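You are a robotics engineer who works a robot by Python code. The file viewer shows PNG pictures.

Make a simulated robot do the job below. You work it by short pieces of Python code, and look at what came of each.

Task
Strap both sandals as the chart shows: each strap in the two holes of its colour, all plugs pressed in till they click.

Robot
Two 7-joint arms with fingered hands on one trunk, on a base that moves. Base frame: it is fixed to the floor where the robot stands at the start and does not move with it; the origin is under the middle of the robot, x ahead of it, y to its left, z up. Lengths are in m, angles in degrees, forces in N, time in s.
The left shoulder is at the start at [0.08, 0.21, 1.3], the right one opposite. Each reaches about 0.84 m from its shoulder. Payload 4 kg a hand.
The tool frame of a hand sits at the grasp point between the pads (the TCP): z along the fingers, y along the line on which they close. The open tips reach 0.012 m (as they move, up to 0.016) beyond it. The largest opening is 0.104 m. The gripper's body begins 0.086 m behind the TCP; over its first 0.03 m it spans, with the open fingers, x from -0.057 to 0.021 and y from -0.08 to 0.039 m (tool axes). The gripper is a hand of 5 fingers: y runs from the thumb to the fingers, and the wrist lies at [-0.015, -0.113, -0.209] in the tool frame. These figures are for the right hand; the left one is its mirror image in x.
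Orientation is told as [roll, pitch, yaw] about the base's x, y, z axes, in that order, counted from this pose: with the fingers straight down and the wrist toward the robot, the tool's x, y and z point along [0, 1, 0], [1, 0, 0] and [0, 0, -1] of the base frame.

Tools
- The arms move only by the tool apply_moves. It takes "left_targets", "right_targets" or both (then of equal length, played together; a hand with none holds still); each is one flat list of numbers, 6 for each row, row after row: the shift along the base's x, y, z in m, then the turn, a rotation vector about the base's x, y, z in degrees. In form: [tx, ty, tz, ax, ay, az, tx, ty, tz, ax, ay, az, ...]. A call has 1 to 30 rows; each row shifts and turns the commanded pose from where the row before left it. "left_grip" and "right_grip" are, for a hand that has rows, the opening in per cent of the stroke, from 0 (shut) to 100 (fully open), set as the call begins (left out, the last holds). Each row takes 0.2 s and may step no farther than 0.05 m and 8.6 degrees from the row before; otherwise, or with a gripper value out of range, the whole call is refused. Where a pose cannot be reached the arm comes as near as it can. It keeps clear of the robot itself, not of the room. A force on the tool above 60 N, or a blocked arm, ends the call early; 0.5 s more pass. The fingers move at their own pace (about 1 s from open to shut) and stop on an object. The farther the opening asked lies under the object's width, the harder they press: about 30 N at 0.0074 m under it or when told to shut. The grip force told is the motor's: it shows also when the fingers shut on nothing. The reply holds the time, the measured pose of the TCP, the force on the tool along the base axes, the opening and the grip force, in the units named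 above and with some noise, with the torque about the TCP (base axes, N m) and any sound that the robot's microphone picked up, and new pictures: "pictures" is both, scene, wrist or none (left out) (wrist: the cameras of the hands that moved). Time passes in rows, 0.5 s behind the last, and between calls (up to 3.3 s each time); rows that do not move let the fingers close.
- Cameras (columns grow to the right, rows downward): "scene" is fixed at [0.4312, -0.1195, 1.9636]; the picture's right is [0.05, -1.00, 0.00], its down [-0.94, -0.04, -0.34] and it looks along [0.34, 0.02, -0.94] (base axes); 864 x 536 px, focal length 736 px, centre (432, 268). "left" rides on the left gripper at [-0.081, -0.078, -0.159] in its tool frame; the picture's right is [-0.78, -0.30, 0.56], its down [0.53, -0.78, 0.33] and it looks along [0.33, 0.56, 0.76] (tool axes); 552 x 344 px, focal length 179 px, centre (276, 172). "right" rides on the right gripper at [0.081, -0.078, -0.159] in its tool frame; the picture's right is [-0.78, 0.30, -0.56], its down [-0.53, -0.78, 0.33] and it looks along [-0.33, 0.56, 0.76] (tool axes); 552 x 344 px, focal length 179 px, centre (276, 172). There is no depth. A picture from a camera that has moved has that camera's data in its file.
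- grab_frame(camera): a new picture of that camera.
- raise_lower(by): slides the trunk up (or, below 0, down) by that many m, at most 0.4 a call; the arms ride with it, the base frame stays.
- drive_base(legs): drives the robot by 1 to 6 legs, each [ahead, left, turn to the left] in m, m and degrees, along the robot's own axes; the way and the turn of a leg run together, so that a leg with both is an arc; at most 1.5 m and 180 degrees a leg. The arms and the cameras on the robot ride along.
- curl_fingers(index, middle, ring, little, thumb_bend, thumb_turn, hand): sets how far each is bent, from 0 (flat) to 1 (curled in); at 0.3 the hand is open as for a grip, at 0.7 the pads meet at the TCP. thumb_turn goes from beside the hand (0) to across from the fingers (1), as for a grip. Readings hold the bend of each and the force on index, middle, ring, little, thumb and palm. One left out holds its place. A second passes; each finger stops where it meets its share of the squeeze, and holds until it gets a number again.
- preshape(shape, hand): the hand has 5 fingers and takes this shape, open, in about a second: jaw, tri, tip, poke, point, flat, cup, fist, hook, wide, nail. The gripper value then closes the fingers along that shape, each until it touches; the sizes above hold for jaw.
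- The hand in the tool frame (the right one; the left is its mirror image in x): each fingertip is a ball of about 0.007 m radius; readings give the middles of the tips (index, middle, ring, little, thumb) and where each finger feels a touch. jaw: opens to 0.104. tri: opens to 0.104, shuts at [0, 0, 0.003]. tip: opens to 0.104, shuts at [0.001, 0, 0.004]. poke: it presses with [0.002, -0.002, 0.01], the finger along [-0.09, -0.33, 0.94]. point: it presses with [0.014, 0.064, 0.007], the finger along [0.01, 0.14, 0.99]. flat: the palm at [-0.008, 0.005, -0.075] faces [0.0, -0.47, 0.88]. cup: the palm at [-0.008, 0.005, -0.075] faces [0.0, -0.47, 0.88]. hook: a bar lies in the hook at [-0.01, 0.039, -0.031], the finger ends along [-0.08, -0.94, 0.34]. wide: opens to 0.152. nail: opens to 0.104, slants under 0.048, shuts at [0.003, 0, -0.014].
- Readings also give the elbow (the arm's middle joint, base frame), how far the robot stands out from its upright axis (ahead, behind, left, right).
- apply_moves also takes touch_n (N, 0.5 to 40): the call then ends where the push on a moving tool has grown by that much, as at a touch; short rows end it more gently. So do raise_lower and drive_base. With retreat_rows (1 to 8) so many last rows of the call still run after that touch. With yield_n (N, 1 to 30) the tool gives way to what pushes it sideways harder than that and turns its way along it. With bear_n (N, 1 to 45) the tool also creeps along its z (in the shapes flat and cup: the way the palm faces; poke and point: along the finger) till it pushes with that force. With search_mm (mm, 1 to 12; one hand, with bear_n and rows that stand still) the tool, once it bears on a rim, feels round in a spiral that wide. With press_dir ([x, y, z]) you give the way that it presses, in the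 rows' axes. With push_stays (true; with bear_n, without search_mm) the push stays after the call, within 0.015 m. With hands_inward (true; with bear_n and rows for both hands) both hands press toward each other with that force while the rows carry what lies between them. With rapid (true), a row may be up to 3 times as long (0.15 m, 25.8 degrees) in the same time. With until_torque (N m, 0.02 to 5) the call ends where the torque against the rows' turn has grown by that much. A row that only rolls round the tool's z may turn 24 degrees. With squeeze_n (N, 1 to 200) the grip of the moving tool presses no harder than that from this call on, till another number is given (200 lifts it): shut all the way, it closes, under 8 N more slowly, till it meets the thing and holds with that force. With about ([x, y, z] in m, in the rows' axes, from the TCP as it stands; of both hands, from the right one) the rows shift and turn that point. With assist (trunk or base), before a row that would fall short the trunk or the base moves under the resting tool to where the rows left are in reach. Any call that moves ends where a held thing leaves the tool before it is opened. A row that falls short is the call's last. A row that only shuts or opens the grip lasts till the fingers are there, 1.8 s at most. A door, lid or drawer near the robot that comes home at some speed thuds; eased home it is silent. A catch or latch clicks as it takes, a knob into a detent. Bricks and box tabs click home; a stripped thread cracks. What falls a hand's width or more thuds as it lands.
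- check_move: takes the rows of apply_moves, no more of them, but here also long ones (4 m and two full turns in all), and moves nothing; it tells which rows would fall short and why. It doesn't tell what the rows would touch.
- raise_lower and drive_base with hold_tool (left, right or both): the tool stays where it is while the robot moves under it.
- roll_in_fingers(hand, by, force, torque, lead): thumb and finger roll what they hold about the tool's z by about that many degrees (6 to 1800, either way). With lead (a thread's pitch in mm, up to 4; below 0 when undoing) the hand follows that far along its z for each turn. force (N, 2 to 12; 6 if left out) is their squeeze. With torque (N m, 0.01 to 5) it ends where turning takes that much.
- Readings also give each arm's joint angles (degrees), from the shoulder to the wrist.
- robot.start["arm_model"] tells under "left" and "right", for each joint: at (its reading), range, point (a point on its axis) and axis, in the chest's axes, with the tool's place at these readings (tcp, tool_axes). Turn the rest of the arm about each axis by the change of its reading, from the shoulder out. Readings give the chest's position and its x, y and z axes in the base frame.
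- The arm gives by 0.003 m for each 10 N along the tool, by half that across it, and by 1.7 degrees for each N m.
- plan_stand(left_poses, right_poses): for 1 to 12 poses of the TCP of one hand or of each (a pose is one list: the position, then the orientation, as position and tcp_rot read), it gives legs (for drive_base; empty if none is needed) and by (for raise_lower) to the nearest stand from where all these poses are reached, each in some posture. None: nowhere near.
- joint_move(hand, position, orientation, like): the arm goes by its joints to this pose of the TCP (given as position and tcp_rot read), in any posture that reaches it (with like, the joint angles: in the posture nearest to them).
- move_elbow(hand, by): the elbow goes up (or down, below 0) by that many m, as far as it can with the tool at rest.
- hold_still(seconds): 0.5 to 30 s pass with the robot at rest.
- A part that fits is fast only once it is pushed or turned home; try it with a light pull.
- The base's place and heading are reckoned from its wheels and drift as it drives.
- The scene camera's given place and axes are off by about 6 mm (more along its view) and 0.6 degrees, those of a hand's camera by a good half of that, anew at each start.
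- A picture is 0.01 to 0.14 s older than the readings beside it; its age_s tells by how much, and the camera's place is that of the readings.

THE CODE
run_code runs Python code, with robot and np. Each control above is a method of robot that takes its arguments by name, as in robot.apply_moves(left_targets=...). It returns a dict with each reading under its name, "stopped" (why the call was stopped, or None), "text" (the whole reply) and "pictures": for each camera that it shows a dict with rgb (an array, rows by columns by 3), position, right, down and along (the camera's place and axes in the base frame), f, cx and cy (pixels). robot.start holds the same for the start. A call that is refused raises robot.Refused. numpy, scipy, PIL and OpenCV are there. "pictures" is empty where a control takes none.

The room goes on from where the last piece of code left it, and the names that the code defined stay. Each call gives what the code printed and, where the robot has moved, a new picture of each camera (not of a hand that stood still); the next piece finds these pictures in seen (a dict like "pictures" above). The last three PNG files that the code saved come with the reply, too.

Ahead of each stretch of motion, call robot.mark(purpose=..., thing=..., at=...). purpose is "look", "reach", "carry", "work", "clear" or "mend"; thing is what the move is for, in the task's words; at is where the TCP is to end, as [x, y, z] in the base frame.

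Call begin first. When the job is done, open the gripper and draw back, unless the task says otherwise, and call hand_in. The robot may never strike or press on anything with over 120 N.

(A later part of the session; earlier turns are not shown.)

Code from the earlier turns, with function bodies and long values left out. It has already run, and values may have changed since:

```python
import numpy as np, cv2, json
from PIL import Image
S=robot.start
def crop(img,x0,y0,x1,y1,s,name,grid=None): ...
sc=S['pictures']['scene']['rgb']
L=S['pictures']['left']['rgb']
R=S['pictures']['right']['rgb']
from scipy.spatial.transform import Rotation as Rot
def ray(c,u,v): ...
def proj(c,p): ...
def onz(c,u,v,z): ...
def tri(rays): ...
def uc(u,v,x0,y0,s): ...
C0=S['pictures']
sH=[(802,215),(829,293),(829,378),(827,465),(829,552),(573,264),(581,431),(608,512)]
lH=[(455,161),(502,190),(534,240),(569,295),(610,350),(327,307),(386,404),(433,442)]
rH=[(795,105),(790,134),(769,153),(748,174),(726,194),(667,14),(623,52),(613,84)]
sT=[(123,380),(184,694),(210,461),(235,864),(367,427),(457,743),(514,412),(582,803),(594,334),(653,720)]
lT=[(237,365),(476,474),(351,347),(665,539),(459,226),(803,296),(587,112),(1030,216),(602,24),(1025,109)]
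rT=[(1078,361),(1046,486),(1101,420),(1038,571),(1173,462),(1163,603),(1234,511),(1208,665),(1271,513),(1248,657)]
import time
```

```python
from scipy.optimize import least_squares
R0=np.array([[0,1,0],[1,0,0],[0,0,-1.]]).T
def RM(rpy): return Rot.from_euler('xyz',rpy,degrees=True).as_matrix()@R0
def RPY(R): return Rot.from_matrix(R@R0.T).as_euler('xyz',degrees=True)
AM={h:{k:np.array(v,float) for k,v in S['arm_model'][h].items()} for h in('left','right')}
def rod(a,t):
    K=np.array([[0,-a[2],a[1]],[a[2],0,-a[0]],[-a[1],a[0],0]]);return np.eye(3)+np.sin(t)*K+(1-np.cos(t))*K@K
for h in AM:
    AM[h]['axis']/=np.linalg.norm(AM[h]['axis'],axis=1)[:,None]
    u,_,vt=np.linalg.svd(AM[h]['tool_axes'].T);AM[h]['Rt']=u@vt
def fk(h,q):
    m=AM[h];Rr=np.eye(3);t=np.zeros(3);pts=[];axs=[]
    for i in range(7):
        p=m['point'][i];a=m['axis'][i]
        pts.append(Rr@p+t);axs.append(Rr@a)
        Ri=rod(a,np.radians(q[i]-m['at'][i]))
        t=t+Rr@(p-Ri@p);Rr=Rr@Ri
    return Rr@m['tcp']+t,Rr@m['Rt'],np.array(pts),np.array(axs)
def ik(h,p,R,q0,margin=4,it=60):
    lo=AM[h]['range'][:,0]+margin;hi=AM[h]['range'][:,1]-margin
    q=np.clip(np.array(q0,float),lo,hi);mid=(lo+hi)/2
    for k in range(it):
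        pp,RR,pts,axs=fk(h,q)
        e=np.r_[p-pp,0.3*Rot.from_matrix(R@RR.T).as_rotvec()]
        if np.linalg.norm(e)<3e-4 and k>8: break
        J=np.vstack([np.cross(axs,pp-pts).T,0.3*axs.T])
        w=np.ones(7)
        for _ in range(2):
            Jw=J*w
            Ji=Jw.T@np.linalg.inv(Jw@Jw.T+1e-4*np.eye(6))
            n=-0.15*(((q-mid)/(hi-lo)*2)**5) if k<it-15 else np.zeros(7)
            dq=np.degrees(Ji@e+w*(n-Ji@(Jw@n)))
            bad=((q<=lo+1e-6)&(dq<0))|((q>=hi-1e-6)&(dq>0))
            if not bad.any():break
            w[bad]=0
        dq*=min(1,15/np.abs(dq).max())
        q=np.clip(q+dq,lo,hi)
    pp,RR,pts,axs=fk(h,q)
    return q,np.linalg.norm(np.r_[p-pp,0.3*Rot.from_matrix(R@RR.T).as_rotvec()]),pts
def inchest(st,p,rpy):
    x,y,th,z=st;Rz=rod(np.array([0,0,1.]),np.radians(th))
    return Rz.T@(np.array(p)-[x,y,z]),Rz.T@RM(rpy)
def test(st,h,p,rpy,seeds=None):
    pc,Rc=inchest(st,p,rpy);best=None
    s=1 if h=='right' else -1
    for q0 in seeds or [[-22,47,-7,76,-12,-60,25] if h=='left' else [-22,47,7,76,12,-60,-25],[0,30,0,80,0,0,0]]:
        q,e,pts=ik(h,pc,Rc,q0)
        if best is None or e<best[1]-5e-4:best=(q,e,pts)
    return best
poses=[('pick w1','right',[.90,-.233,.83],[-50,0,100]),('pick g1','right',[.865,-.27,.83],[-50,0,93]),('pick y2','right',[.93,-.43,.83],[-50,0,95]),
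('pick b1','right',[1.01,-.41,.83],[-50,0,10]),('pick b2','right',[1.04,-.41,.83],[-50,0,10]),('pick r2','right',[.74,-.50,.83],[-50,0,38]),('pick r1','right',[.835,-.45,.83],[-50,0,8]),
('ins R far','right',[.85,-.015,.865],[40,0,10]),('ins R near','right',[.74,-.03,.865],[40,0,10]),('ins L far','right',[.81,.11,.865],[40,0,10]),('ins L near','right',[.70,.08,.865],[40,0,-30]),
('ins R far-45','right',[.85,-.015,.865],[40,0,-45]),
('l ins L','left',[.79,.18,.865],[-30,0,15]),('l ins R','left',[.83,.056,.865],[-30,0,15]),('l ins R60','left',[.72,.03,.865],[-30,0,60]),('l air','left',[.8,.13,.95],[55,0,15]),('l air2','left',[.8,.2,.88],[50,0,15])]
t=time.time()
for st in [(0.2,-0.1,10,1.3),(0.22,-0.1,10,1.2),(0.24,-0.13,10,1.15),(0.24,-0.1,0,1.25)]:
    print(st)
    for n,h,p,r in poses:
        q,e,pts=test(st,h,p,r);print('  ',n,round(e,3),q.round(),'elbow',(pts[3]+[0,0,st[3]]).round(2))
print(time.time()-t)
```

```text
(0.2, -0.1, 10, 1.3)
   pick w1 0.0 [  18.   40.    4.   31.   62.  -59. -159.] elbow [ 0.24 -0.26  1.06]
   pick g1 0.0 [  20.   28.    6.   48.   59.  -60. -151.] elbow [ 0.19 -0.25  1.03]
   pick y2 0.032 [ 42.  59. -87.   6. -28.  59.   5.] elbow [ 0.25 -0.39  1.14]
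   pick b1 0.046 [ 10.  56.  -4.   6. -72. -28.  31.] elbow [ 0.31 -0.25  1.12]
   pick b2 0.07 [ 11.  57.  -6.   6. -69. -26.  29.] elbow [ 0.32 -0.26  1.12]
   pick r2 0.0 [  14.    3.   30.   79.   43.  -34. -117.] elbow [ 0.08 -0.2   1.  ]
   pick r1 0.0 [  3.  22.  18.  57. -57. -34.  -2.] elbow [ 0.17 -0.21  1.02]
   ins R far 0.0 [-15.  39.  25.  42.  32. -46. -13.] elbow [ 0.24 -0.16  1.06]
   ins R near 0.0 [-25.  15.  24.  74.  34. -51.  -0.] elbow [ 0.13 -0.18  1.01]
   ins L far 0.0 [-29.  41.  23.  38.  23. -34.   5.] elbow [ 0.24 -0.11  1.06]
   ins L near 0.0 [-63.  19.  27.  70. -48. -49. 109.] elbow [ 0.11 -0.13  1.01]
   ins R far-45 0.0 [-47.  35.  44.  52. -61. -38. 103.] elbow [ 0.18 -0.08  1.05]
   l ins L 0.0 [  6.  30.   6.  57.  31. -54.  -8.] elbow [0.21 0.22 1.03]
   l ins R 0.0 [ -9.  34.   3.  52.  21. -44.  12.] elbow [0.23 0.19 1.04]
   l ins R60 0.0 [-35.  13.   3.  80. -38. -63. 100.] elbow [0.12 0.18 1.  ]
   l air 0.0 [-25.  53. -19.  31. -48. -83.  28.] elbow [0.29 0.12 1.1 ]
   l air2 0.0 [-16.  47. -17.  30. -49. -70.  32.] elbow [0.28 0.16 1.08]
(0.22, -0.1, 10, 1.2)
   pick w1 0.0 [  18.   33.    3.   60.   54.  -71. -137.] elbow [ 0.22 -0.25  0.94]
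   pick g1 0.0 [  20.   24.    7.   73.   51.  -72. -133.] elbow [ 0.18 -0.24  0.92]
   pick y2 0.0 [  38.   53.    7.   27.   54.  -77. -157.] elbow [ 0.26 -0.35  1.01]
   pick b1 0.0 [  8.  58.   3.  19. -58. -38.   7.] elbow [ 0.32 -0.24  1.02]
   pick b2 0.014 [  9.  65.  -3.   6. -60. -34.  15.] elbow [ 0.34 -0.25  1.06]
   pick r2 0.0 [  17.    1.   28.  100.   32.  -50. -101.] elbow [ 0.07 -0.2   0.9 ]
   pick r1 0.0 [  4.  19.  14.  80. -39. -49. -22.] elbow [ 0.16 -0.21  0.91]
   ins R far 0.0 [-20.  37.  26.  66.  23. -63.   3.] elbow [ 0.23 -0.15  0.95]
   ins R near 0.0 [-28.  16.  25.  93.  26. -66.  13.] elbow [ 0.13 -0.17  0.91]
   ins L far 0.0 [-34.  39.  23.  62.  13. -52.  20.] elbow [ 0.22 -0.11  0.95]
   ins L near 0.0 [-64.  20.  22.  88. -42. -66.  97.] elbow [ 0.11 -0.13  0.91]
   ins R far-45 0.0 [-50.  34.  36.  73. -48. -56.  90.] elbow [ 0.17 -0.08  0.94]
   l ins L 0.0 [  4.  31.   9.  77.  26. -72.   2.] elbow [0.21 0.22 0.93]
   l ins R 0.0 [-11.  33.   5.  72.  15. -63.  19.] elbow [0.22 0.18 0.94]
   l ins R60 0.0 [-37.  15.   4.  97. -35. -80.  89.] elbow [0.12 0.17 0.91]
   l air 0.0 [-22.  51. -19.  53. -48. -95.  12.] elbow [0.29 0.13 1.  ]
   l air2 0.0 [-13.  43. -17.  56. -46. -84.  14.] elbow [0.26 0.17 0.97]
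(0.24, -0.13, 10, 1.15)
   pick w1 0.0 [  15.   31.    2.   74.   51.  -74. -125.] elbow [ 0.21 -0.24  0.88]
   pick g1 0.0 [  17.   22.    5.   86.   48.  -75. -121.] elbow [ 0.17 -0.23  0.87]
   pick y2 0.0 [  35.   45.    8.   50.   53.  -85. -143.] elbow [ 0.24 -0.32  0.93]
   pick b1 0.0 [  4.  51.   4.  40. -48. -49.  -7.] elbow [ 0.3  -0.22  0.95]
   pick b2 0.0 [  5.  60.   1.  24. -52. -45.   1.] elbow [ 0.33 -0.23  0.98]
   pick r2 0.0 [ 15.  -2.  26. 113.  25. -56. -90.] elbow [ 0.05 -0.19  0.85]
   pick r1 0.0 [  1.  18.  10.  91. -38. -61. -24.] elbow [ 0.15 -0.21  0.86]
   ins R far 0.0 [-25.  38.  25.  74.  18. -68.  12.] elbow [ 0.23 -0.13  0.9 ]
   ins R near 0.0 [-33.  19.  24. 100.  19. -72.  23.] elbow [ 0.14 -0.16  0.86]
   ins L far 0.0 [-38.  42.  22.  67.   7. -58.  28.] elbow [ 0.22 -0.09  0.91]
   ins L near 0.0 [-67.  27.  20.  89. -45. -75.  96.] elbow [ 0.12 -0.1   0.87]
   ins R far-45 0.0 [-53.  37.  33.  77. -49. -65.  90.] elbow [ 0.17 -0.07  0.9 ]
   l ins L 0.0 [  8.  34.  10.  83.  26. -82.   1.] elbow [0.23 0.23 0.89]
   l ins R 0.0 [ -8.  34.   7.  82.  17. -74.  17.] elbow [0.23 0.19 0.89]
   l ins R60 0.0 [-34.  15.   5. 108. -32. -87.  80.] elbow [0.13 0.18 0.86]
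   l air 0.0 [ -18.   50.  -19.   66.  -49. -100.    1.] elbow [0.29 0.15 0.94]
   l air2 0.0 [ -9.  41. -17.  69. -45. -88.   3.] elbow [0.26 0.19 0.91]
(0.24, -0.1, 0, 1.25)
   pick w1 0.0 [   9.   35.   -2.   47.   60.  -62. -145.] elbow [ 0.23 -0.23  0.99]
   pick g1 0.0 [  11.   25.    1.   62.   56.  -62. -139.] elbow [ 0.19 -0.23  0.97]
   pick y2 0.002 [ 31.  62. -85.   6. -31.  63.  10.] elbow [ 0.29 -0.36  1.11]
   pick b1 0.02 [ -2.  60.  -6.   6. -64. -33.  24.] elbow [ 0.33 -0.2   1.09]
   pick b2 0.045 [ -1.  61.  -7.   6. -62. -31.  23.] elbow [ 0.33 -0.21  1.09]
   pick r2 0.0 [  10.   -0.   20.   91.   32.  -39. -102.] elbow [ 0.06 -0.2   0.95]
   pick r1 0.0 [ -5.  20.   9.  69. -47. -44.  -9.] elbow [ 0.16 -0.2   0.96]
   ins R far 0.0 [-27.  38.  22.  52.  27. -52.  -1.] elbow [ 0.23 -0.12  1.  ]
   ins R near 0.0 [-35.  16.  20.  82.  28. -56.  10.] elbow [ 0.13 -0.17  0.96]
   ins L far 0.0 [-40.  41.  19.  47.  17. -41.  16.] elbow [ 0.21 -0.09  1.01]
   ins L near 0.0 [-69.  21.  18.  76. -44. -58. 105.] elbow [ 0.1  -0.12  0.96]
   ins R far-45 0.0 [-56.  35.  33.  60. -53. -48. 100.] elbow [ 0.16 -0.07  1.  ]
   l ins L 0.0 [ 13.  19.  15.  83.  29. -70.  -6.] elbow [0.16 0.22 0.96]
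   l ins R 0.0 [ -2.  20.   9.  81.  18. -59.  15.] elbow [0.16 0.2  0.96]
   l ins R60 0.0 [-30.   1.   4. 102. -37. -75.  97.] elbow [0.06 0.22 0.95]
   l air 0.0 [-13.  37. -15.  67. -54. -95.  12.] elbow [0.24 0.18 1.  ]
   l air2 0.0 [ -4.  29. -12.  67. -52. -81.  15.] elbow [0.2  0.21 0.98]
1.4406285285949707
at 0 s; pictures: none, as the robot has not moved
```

```python
crop(R,0,0,552,344,3,'rr.png');crop(L,0,0,552,344,3,'ll.png')
for z in (0.15,0.25,0.3,0.35):
    print(z,[onz(C0['right'],u,v,z).round(3) for u,v in[(60,218),(123,240),(131,288),(97,338)]],[onz(C0['left'],u,v,z).round(3) for u,v in[(408,322),(460,312),(530,332)]])
for z in (0,0.3,0.45,0.6):
    print('box',z,[onz(C0['right'],u,v,z).round(3) for u,v in[(213,274),(333,312),(185,343)]])
print('leg foot',onz(C0['right'],247,208,0))
for z in (0.1,0.3,0.5,0.65):
    print('shelf',z,[onz(C0['right'],u,v,z).round(3) for u,v in[(5,126),(230,205),(50,120),(250,195)]])
```

```text
0.15 [array([0.241, 0.121, 0.15 ]), array([ 0.248, -0.105,  0.15 ]), array([ 0.103, -0.242,  0.15 ]), array([-0.059, -0.239,  0.15 ])] [array([0.288, 0.067, 0.15 ]), array([ 0.281, -0.116,  0.15 ]), array([ 0.197, -0.251,  0.15 ])]
0.25 [array([0.242, 0.091, 0.25 ]), array([ 0.248, -0.115,  0.25 ]), array([ 0.116, -0.238,  0.25 ]), array([-0.03 , -0.235,  0.25 ])] [array([0.31 , 0.053, 0.25 ]), array([ 0.303, -0.113,  0.25 ]), array([ 0.228, -0.236,  0.25 ])]
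0.3 [array([0.242, 0.075, 0.3  ]), array([ 0.247, -0.119,  0.3  ]), array([ 0.123, -0.237,  0.3  ]), array([-0.016, -0.234,  0.3  ])] [array([0.321, 0.045, 0.3  ]), array([ 0.314, -0.112,  0.3  ]), array([ 0.243, -0.228,  0.3  ])]
0.35 [array([0.242, 0.06 , 0.35 ]), array([ 0.247, -0.124,  0.35 ]), array([ 0.129, -0.235,  0.35 ]), array([-0.002, -0.232,  0.35 ])] [array([0.332, 0.038, 0.35 ]), array([ 0.325, -0.111,  0.35 ]), array([ 0.258, -0.22 ,  0.35 ])]
box 0 [array([ 0.251, -0.59 ,  0.   ]), array([ 0.302, -1.639,  0.   ]), array([-0.058, -0.604,  0.   ])]
box 0.3 [array([ 0.249, -0.494,  0.3  ]), array([ 0.288, -1.283,  0.3  ]), array([ 0.017, -0.505,  0.3  ])]
box 0.45 [array([ 0.248, -0.446,  0.45 ]), array([ 0.28 , -1.105,  0.45 ]), array([ 0.054, -0.455,  0.45 ])]
box 0.6 [array([ 0.247, -0.398,  0.6  ]), array([ 0.273, -0.927,  0.6  ]), array([ 0.091, -0.405,  0.6  ])]
leg foot [ 0.7051 -0.6203  0.    ]
shelf 0.1 [array([0.467, 0.511, 0.1  ]), array([ 0.629, -0.472,  0.1  ]), array([0.573, 0.446, 0.1  ]), array([ 0.76 , -0.568,  0.1  ])]
shelf 0.3 [array([0.426, 0.383, 0.3  ]), array([ 0.559, -0.423,  0.3  ]), array([0.514, 0.329, 0.3  ]), array([ 0.667, -0.502,  0.3  ])]
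shelf 0.5 [array([0.386, 0.254, 0.5  ]), array([ 0.49 , -0.375,  0.5  ]), array([0.454, 0.213, 0.5  ]), array([ 0.574, -0.436,  0.5  ])]
shelf 0.65 [array([0.356, 0.158, 0.65 ]), array([ 0.438, -0.339,  0.65 ]), array([0.41 , 0.125, 0.65 ]), array([ 0.504, -0.387,  0.65 ])]
at 0 s; pictures: rr.png, ll.png
```

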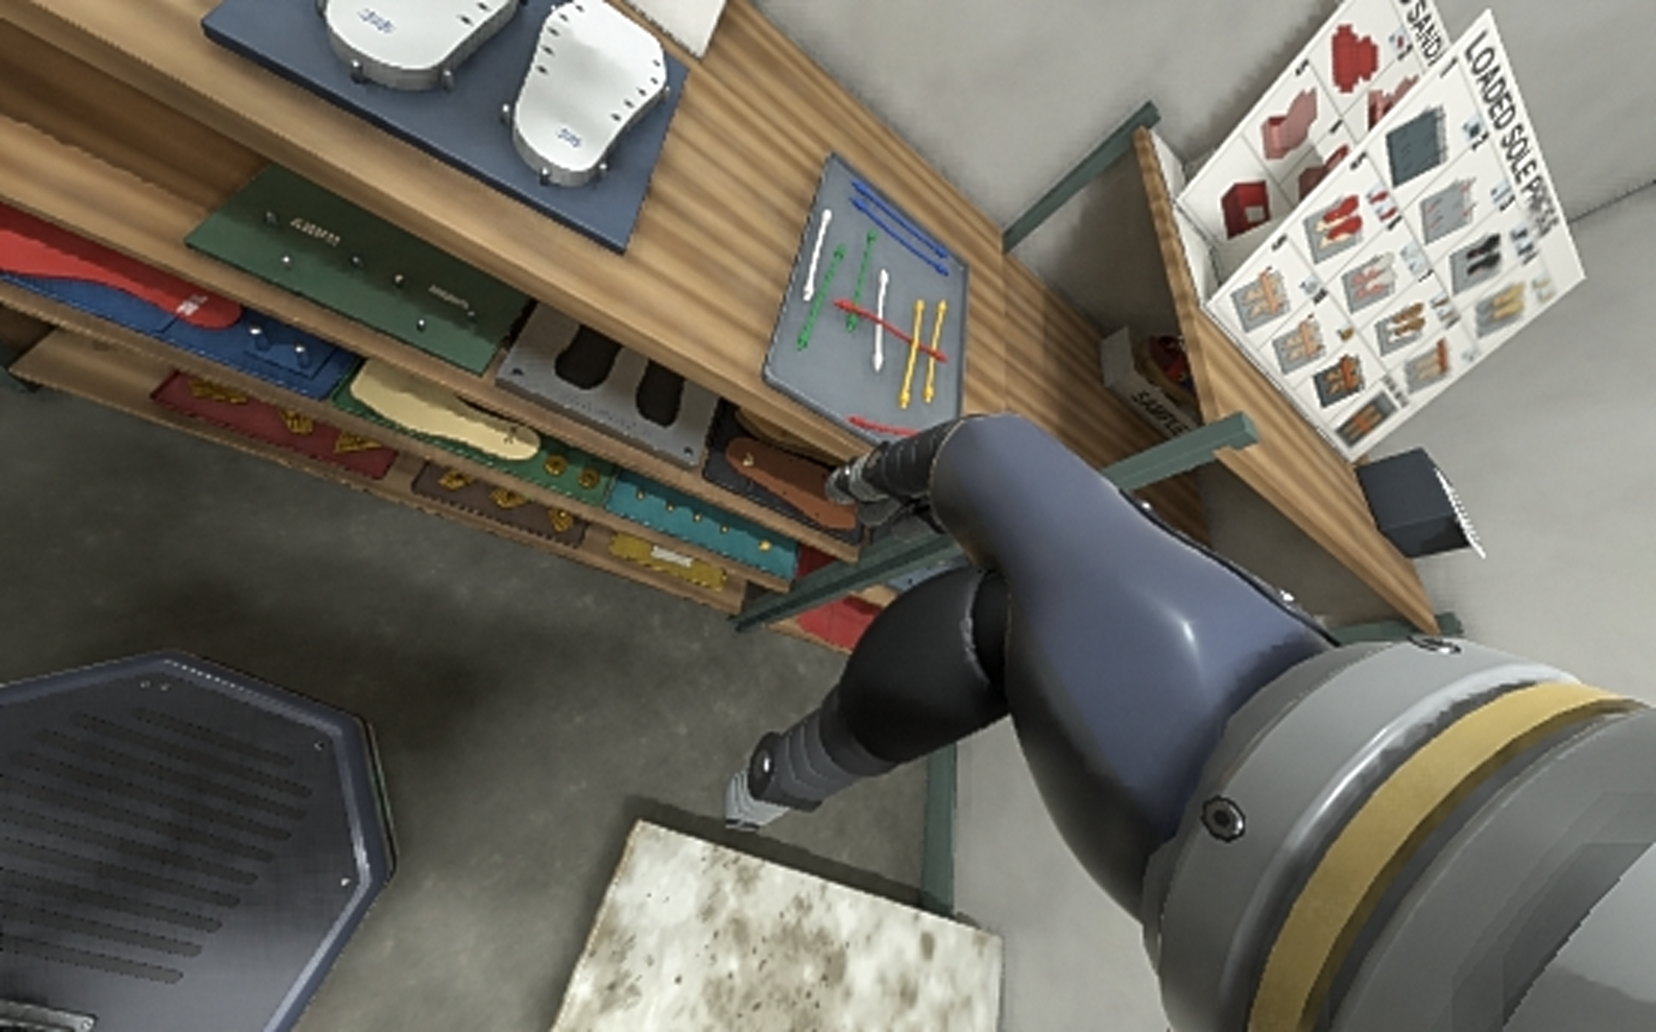

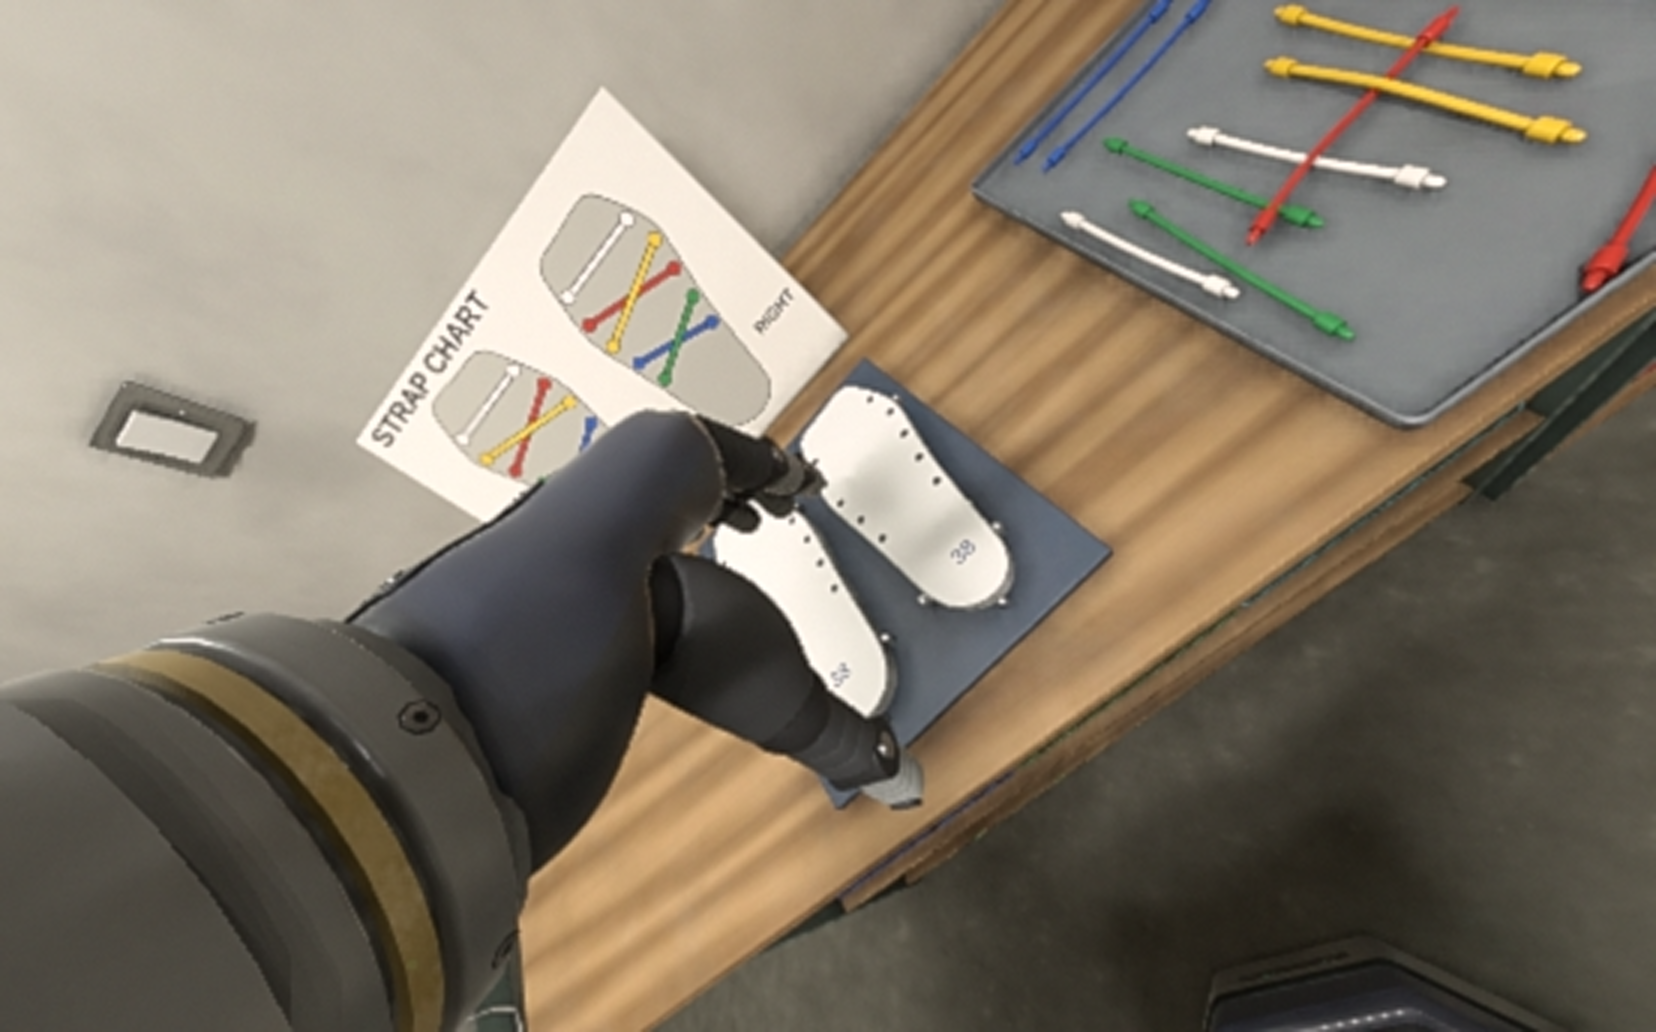

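```python
LOG=[]
def brief(r,hands=('left','right')):
    print('t',r['t'],'stopped',r['stopped'])
    for h in hands:
        print(' ',h,r[h+'_position'],r[h+'_tcp_rot'],'F',r[h+'_contact_force'],'T',r[h+'_ft_torque'],'w',r[h+'_gripper_width'],'gf',r[h+'_gripper_force'],'q',r[h+'_joint angles'])
robot.mark(purpose='reach',thing='straps in the tray',at=[0.605,-0.355,0.93])
r=robot.drive_base(legs=[[0.228,-0.15,10]]);print(r['text'][:600])
r=robot.raise_lower(by=-0.12)
r=robot.preshape(shape='tip',hand='right')
r=robot.preshape(shape='tip',hand='left')
print(r['text'])
```

```text
t: 2.5
left_position: [0.827, -0.0301, 1.0486]
left_tcp_rot: [0.1, 0.1, 10.0]
left_contact_force: [-1.0, 0.5, 0.0]
left_ft_torque: [0.02, -0.01, 0.01]
left_gripper_width: 0.1036
left_gripper_force: 0.0
left_shape: jaw
left_bend: [0.3, 0.3, 0.3, 0.3, 0.3, 0.97]
left_finger forces: [0.0, 0.1, 0.0, 0.0, 0.0, 0.0]
left_fingertips: [[-0.006, 0.0583, 0.0027], [0.0111, 0.0594, 0.0038], [0.0276, 0.0603, 0.0008], [0.0433, 0.0564, -0.0192], [-0.0005, -0.0588, 0.0021]]
left_joint angles: [-22.3, 47.2, -7.1, 75.8, -11.7, -89.6, 25.3]
left_elbow: [0.4835, 0.0506, 1.0822]
right_position: [0.6054, -0.3518, 1
t: 6.7
left_position: [0.8274, -0.0303, 0.9278]
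left_tcp_rot: [0.1, 0.1, 10.0]
left_contact_force: [0.6, 0.2, 0.3]
left_ft_torque: [0.02, 0.02, 0.01]
left_gripper_width: 0.1013
left_gripper_force: 0.1
left_shape: tip
left_bend: [0.31, 0.9, 0.92, 0.93, 0.33, 0.97]
left_finger forces: [0.0, 0.0, 0.0, 0.1, 0.0, 0.0]
left_fingertips: [[-0.0001, 0.0561, 0.003], [0.0093, -0.0029, -0.0435], [0.0253, -0.0073, -0.0512], [0.0371, -0.0094, -0.058], [-0.0005, -0.0588, 0.0021]]
left_joint angles: [-22.4, 47.2, -6.9, 75.6, -11.7, -89.5, 25.2]
left_elbow: [0.4845, 0.0517, 0.9625]
right_position: [0.6042, -0.3521, 0.9323]
right_tcp_rot: [0.1, 0.1, 10.0]
right_contact_force: [0.7, -0.2, 0.0]
right_ft_torque: [-0.05, -0.03, 0.03]
right_gripper_width: 0.0975
right_gripper_force: 0.2
right_shape: tip
right_bend: [0.31, 0.93, 0.95, 0.96, 0.3, 0.97]
right_finger forces: [0.0, 0.0, 0.0, 0.0, 0.0, 0.1]
right_fingertips: [[-0.0002, 0.0586, 0.0018], [-0.0092, -0.0036, -0.0481], [-0.0256, -0.008, -0.0545], [-0.0361, -0.0094, -0.0624], [0.0001, -0.0598, 0.0025]]
right_joint angles: [13.0, 5.6, 22.8, 141.9, 20.6, -114.5, -22.1]
right_elbow: [0.3639, -0.3138, 0.8801]
trunk travel left (down, up): [-0.555, 0.285]
robot x, y, heading: [0.2372, -0.1258, 10.0]
stands out: [0.661, 0.27, 0.293, 0.346]
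chest position: [0.2426, -0.1276, 1.1797]
chest axes: [[0.9848, 0.1738, -0.0021], [-0.1738, 0.9848, 0.0007], [0.0022, -0.0003, 1.0]]
at 7 s; pictures: scene, right, left
```

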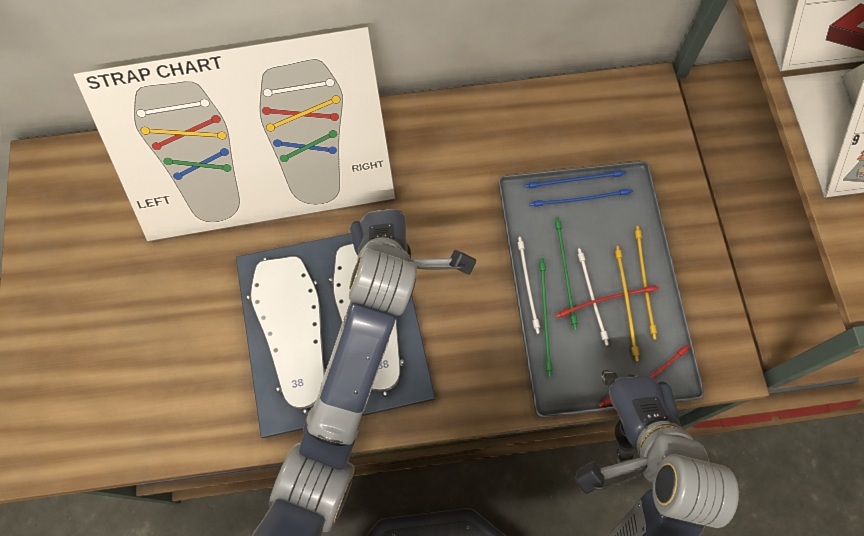

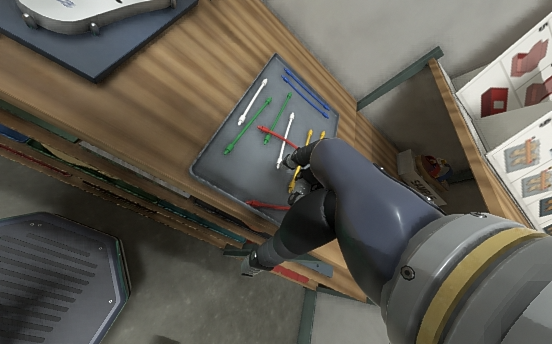

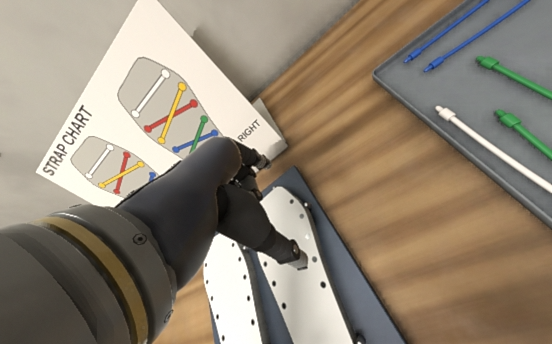

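```python
from scipy.spatial.transform import Slerp
from scipy import ndimage as ndi
last=r
def state():
    global last
    return last
def pose(h,r=None):
    r=r or last
    return np.array(r[h+'_position'],float),RM(r[h+'_tcp_rot'])
def shot(cam,n=3):
    ims=[];cs=[]
    for i in range(n):
        g=robot.grab_frame(camera=cam);c=g['pictures'][cam];ims.append(c['rgb'].astype(np.float32));cs.append(c)
    c=dict(cs[0]);c['rgb']=np.mean(ims,0)
    for k in('position','right','down','along'): c[k]=np.mean([x[k] for x in cs],0)
    c['cam']=cam;c['g']=g
    return c,cs
c,cs=shot('left',4)
print(cs[0].keys(),c['g'].keys(),c['g']['text'][:300])
for x in cs: print(x['position'],x['along'],x['age_s'])
print(np.std([x['rgb'].astype(float) for x in cs],0).mean())
def show(c,x0,y0,x1,y1,s,name,pts=None,gain=1.0):
    x0=int(max(0,x0));y0=int(max(0,y0));x1=int(x1);y1=int(y1)
    im=np.clip(np.asarray(c['rgb'],np.float32)[y0:y1,x0:x1]*gain,0,255)
    im=np.clip(cv2.resize(np.ascontiguousarray(im),None,fx=s,fy=s,interpolation=cv2.INTER_CUBIC),0,255).astype(np.uint8)
    if pts is not None:
        for p in np.atleast_2d(pts):
            cv2.drawMarker(im,(int(round((p[0]-x0)*s-.5)),int(round((p[1]-y0)*s-.5))),(255,0,255),cv2.MARKER_CROSS,9,1)
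    if name: Image.fromarray(im).save(name)
    return im
L1=c;R1,_=shot('right',4);SC1,_=shot('scene',4)
show(L1,190,140,390,344,5,'a.png');show(L1,360,0,552,230,5,'b.png');show(R1,170,40,360,230,6,'c.png')
```

```text
dict_keys(['position', 'right', 'down', 'along', 'f', 'cx', 'cy', 'age_s', 'rgb']) dict_keys(['stopped', 'text', 'taken', 'pictures']) taken
[ 0.7645 -0.1234  1.0869] [ 0.4859  0.4267 -0.7628] 0.076
[ 0.7645 -0.1234  1.0869] [ 0.4859  0.4267 -0.7628] 0.071
[ 0.7645 -0.1234  1.0869] [ 0.4859  0.4267 -0.7628] 0.068
[ 0.7645 -0.1234  1.0869] [ 0.4859  0.4267 -0.7628] 0.089
4.671712284846725
at 15 s; pictures: a.png, b.png, c.png
```

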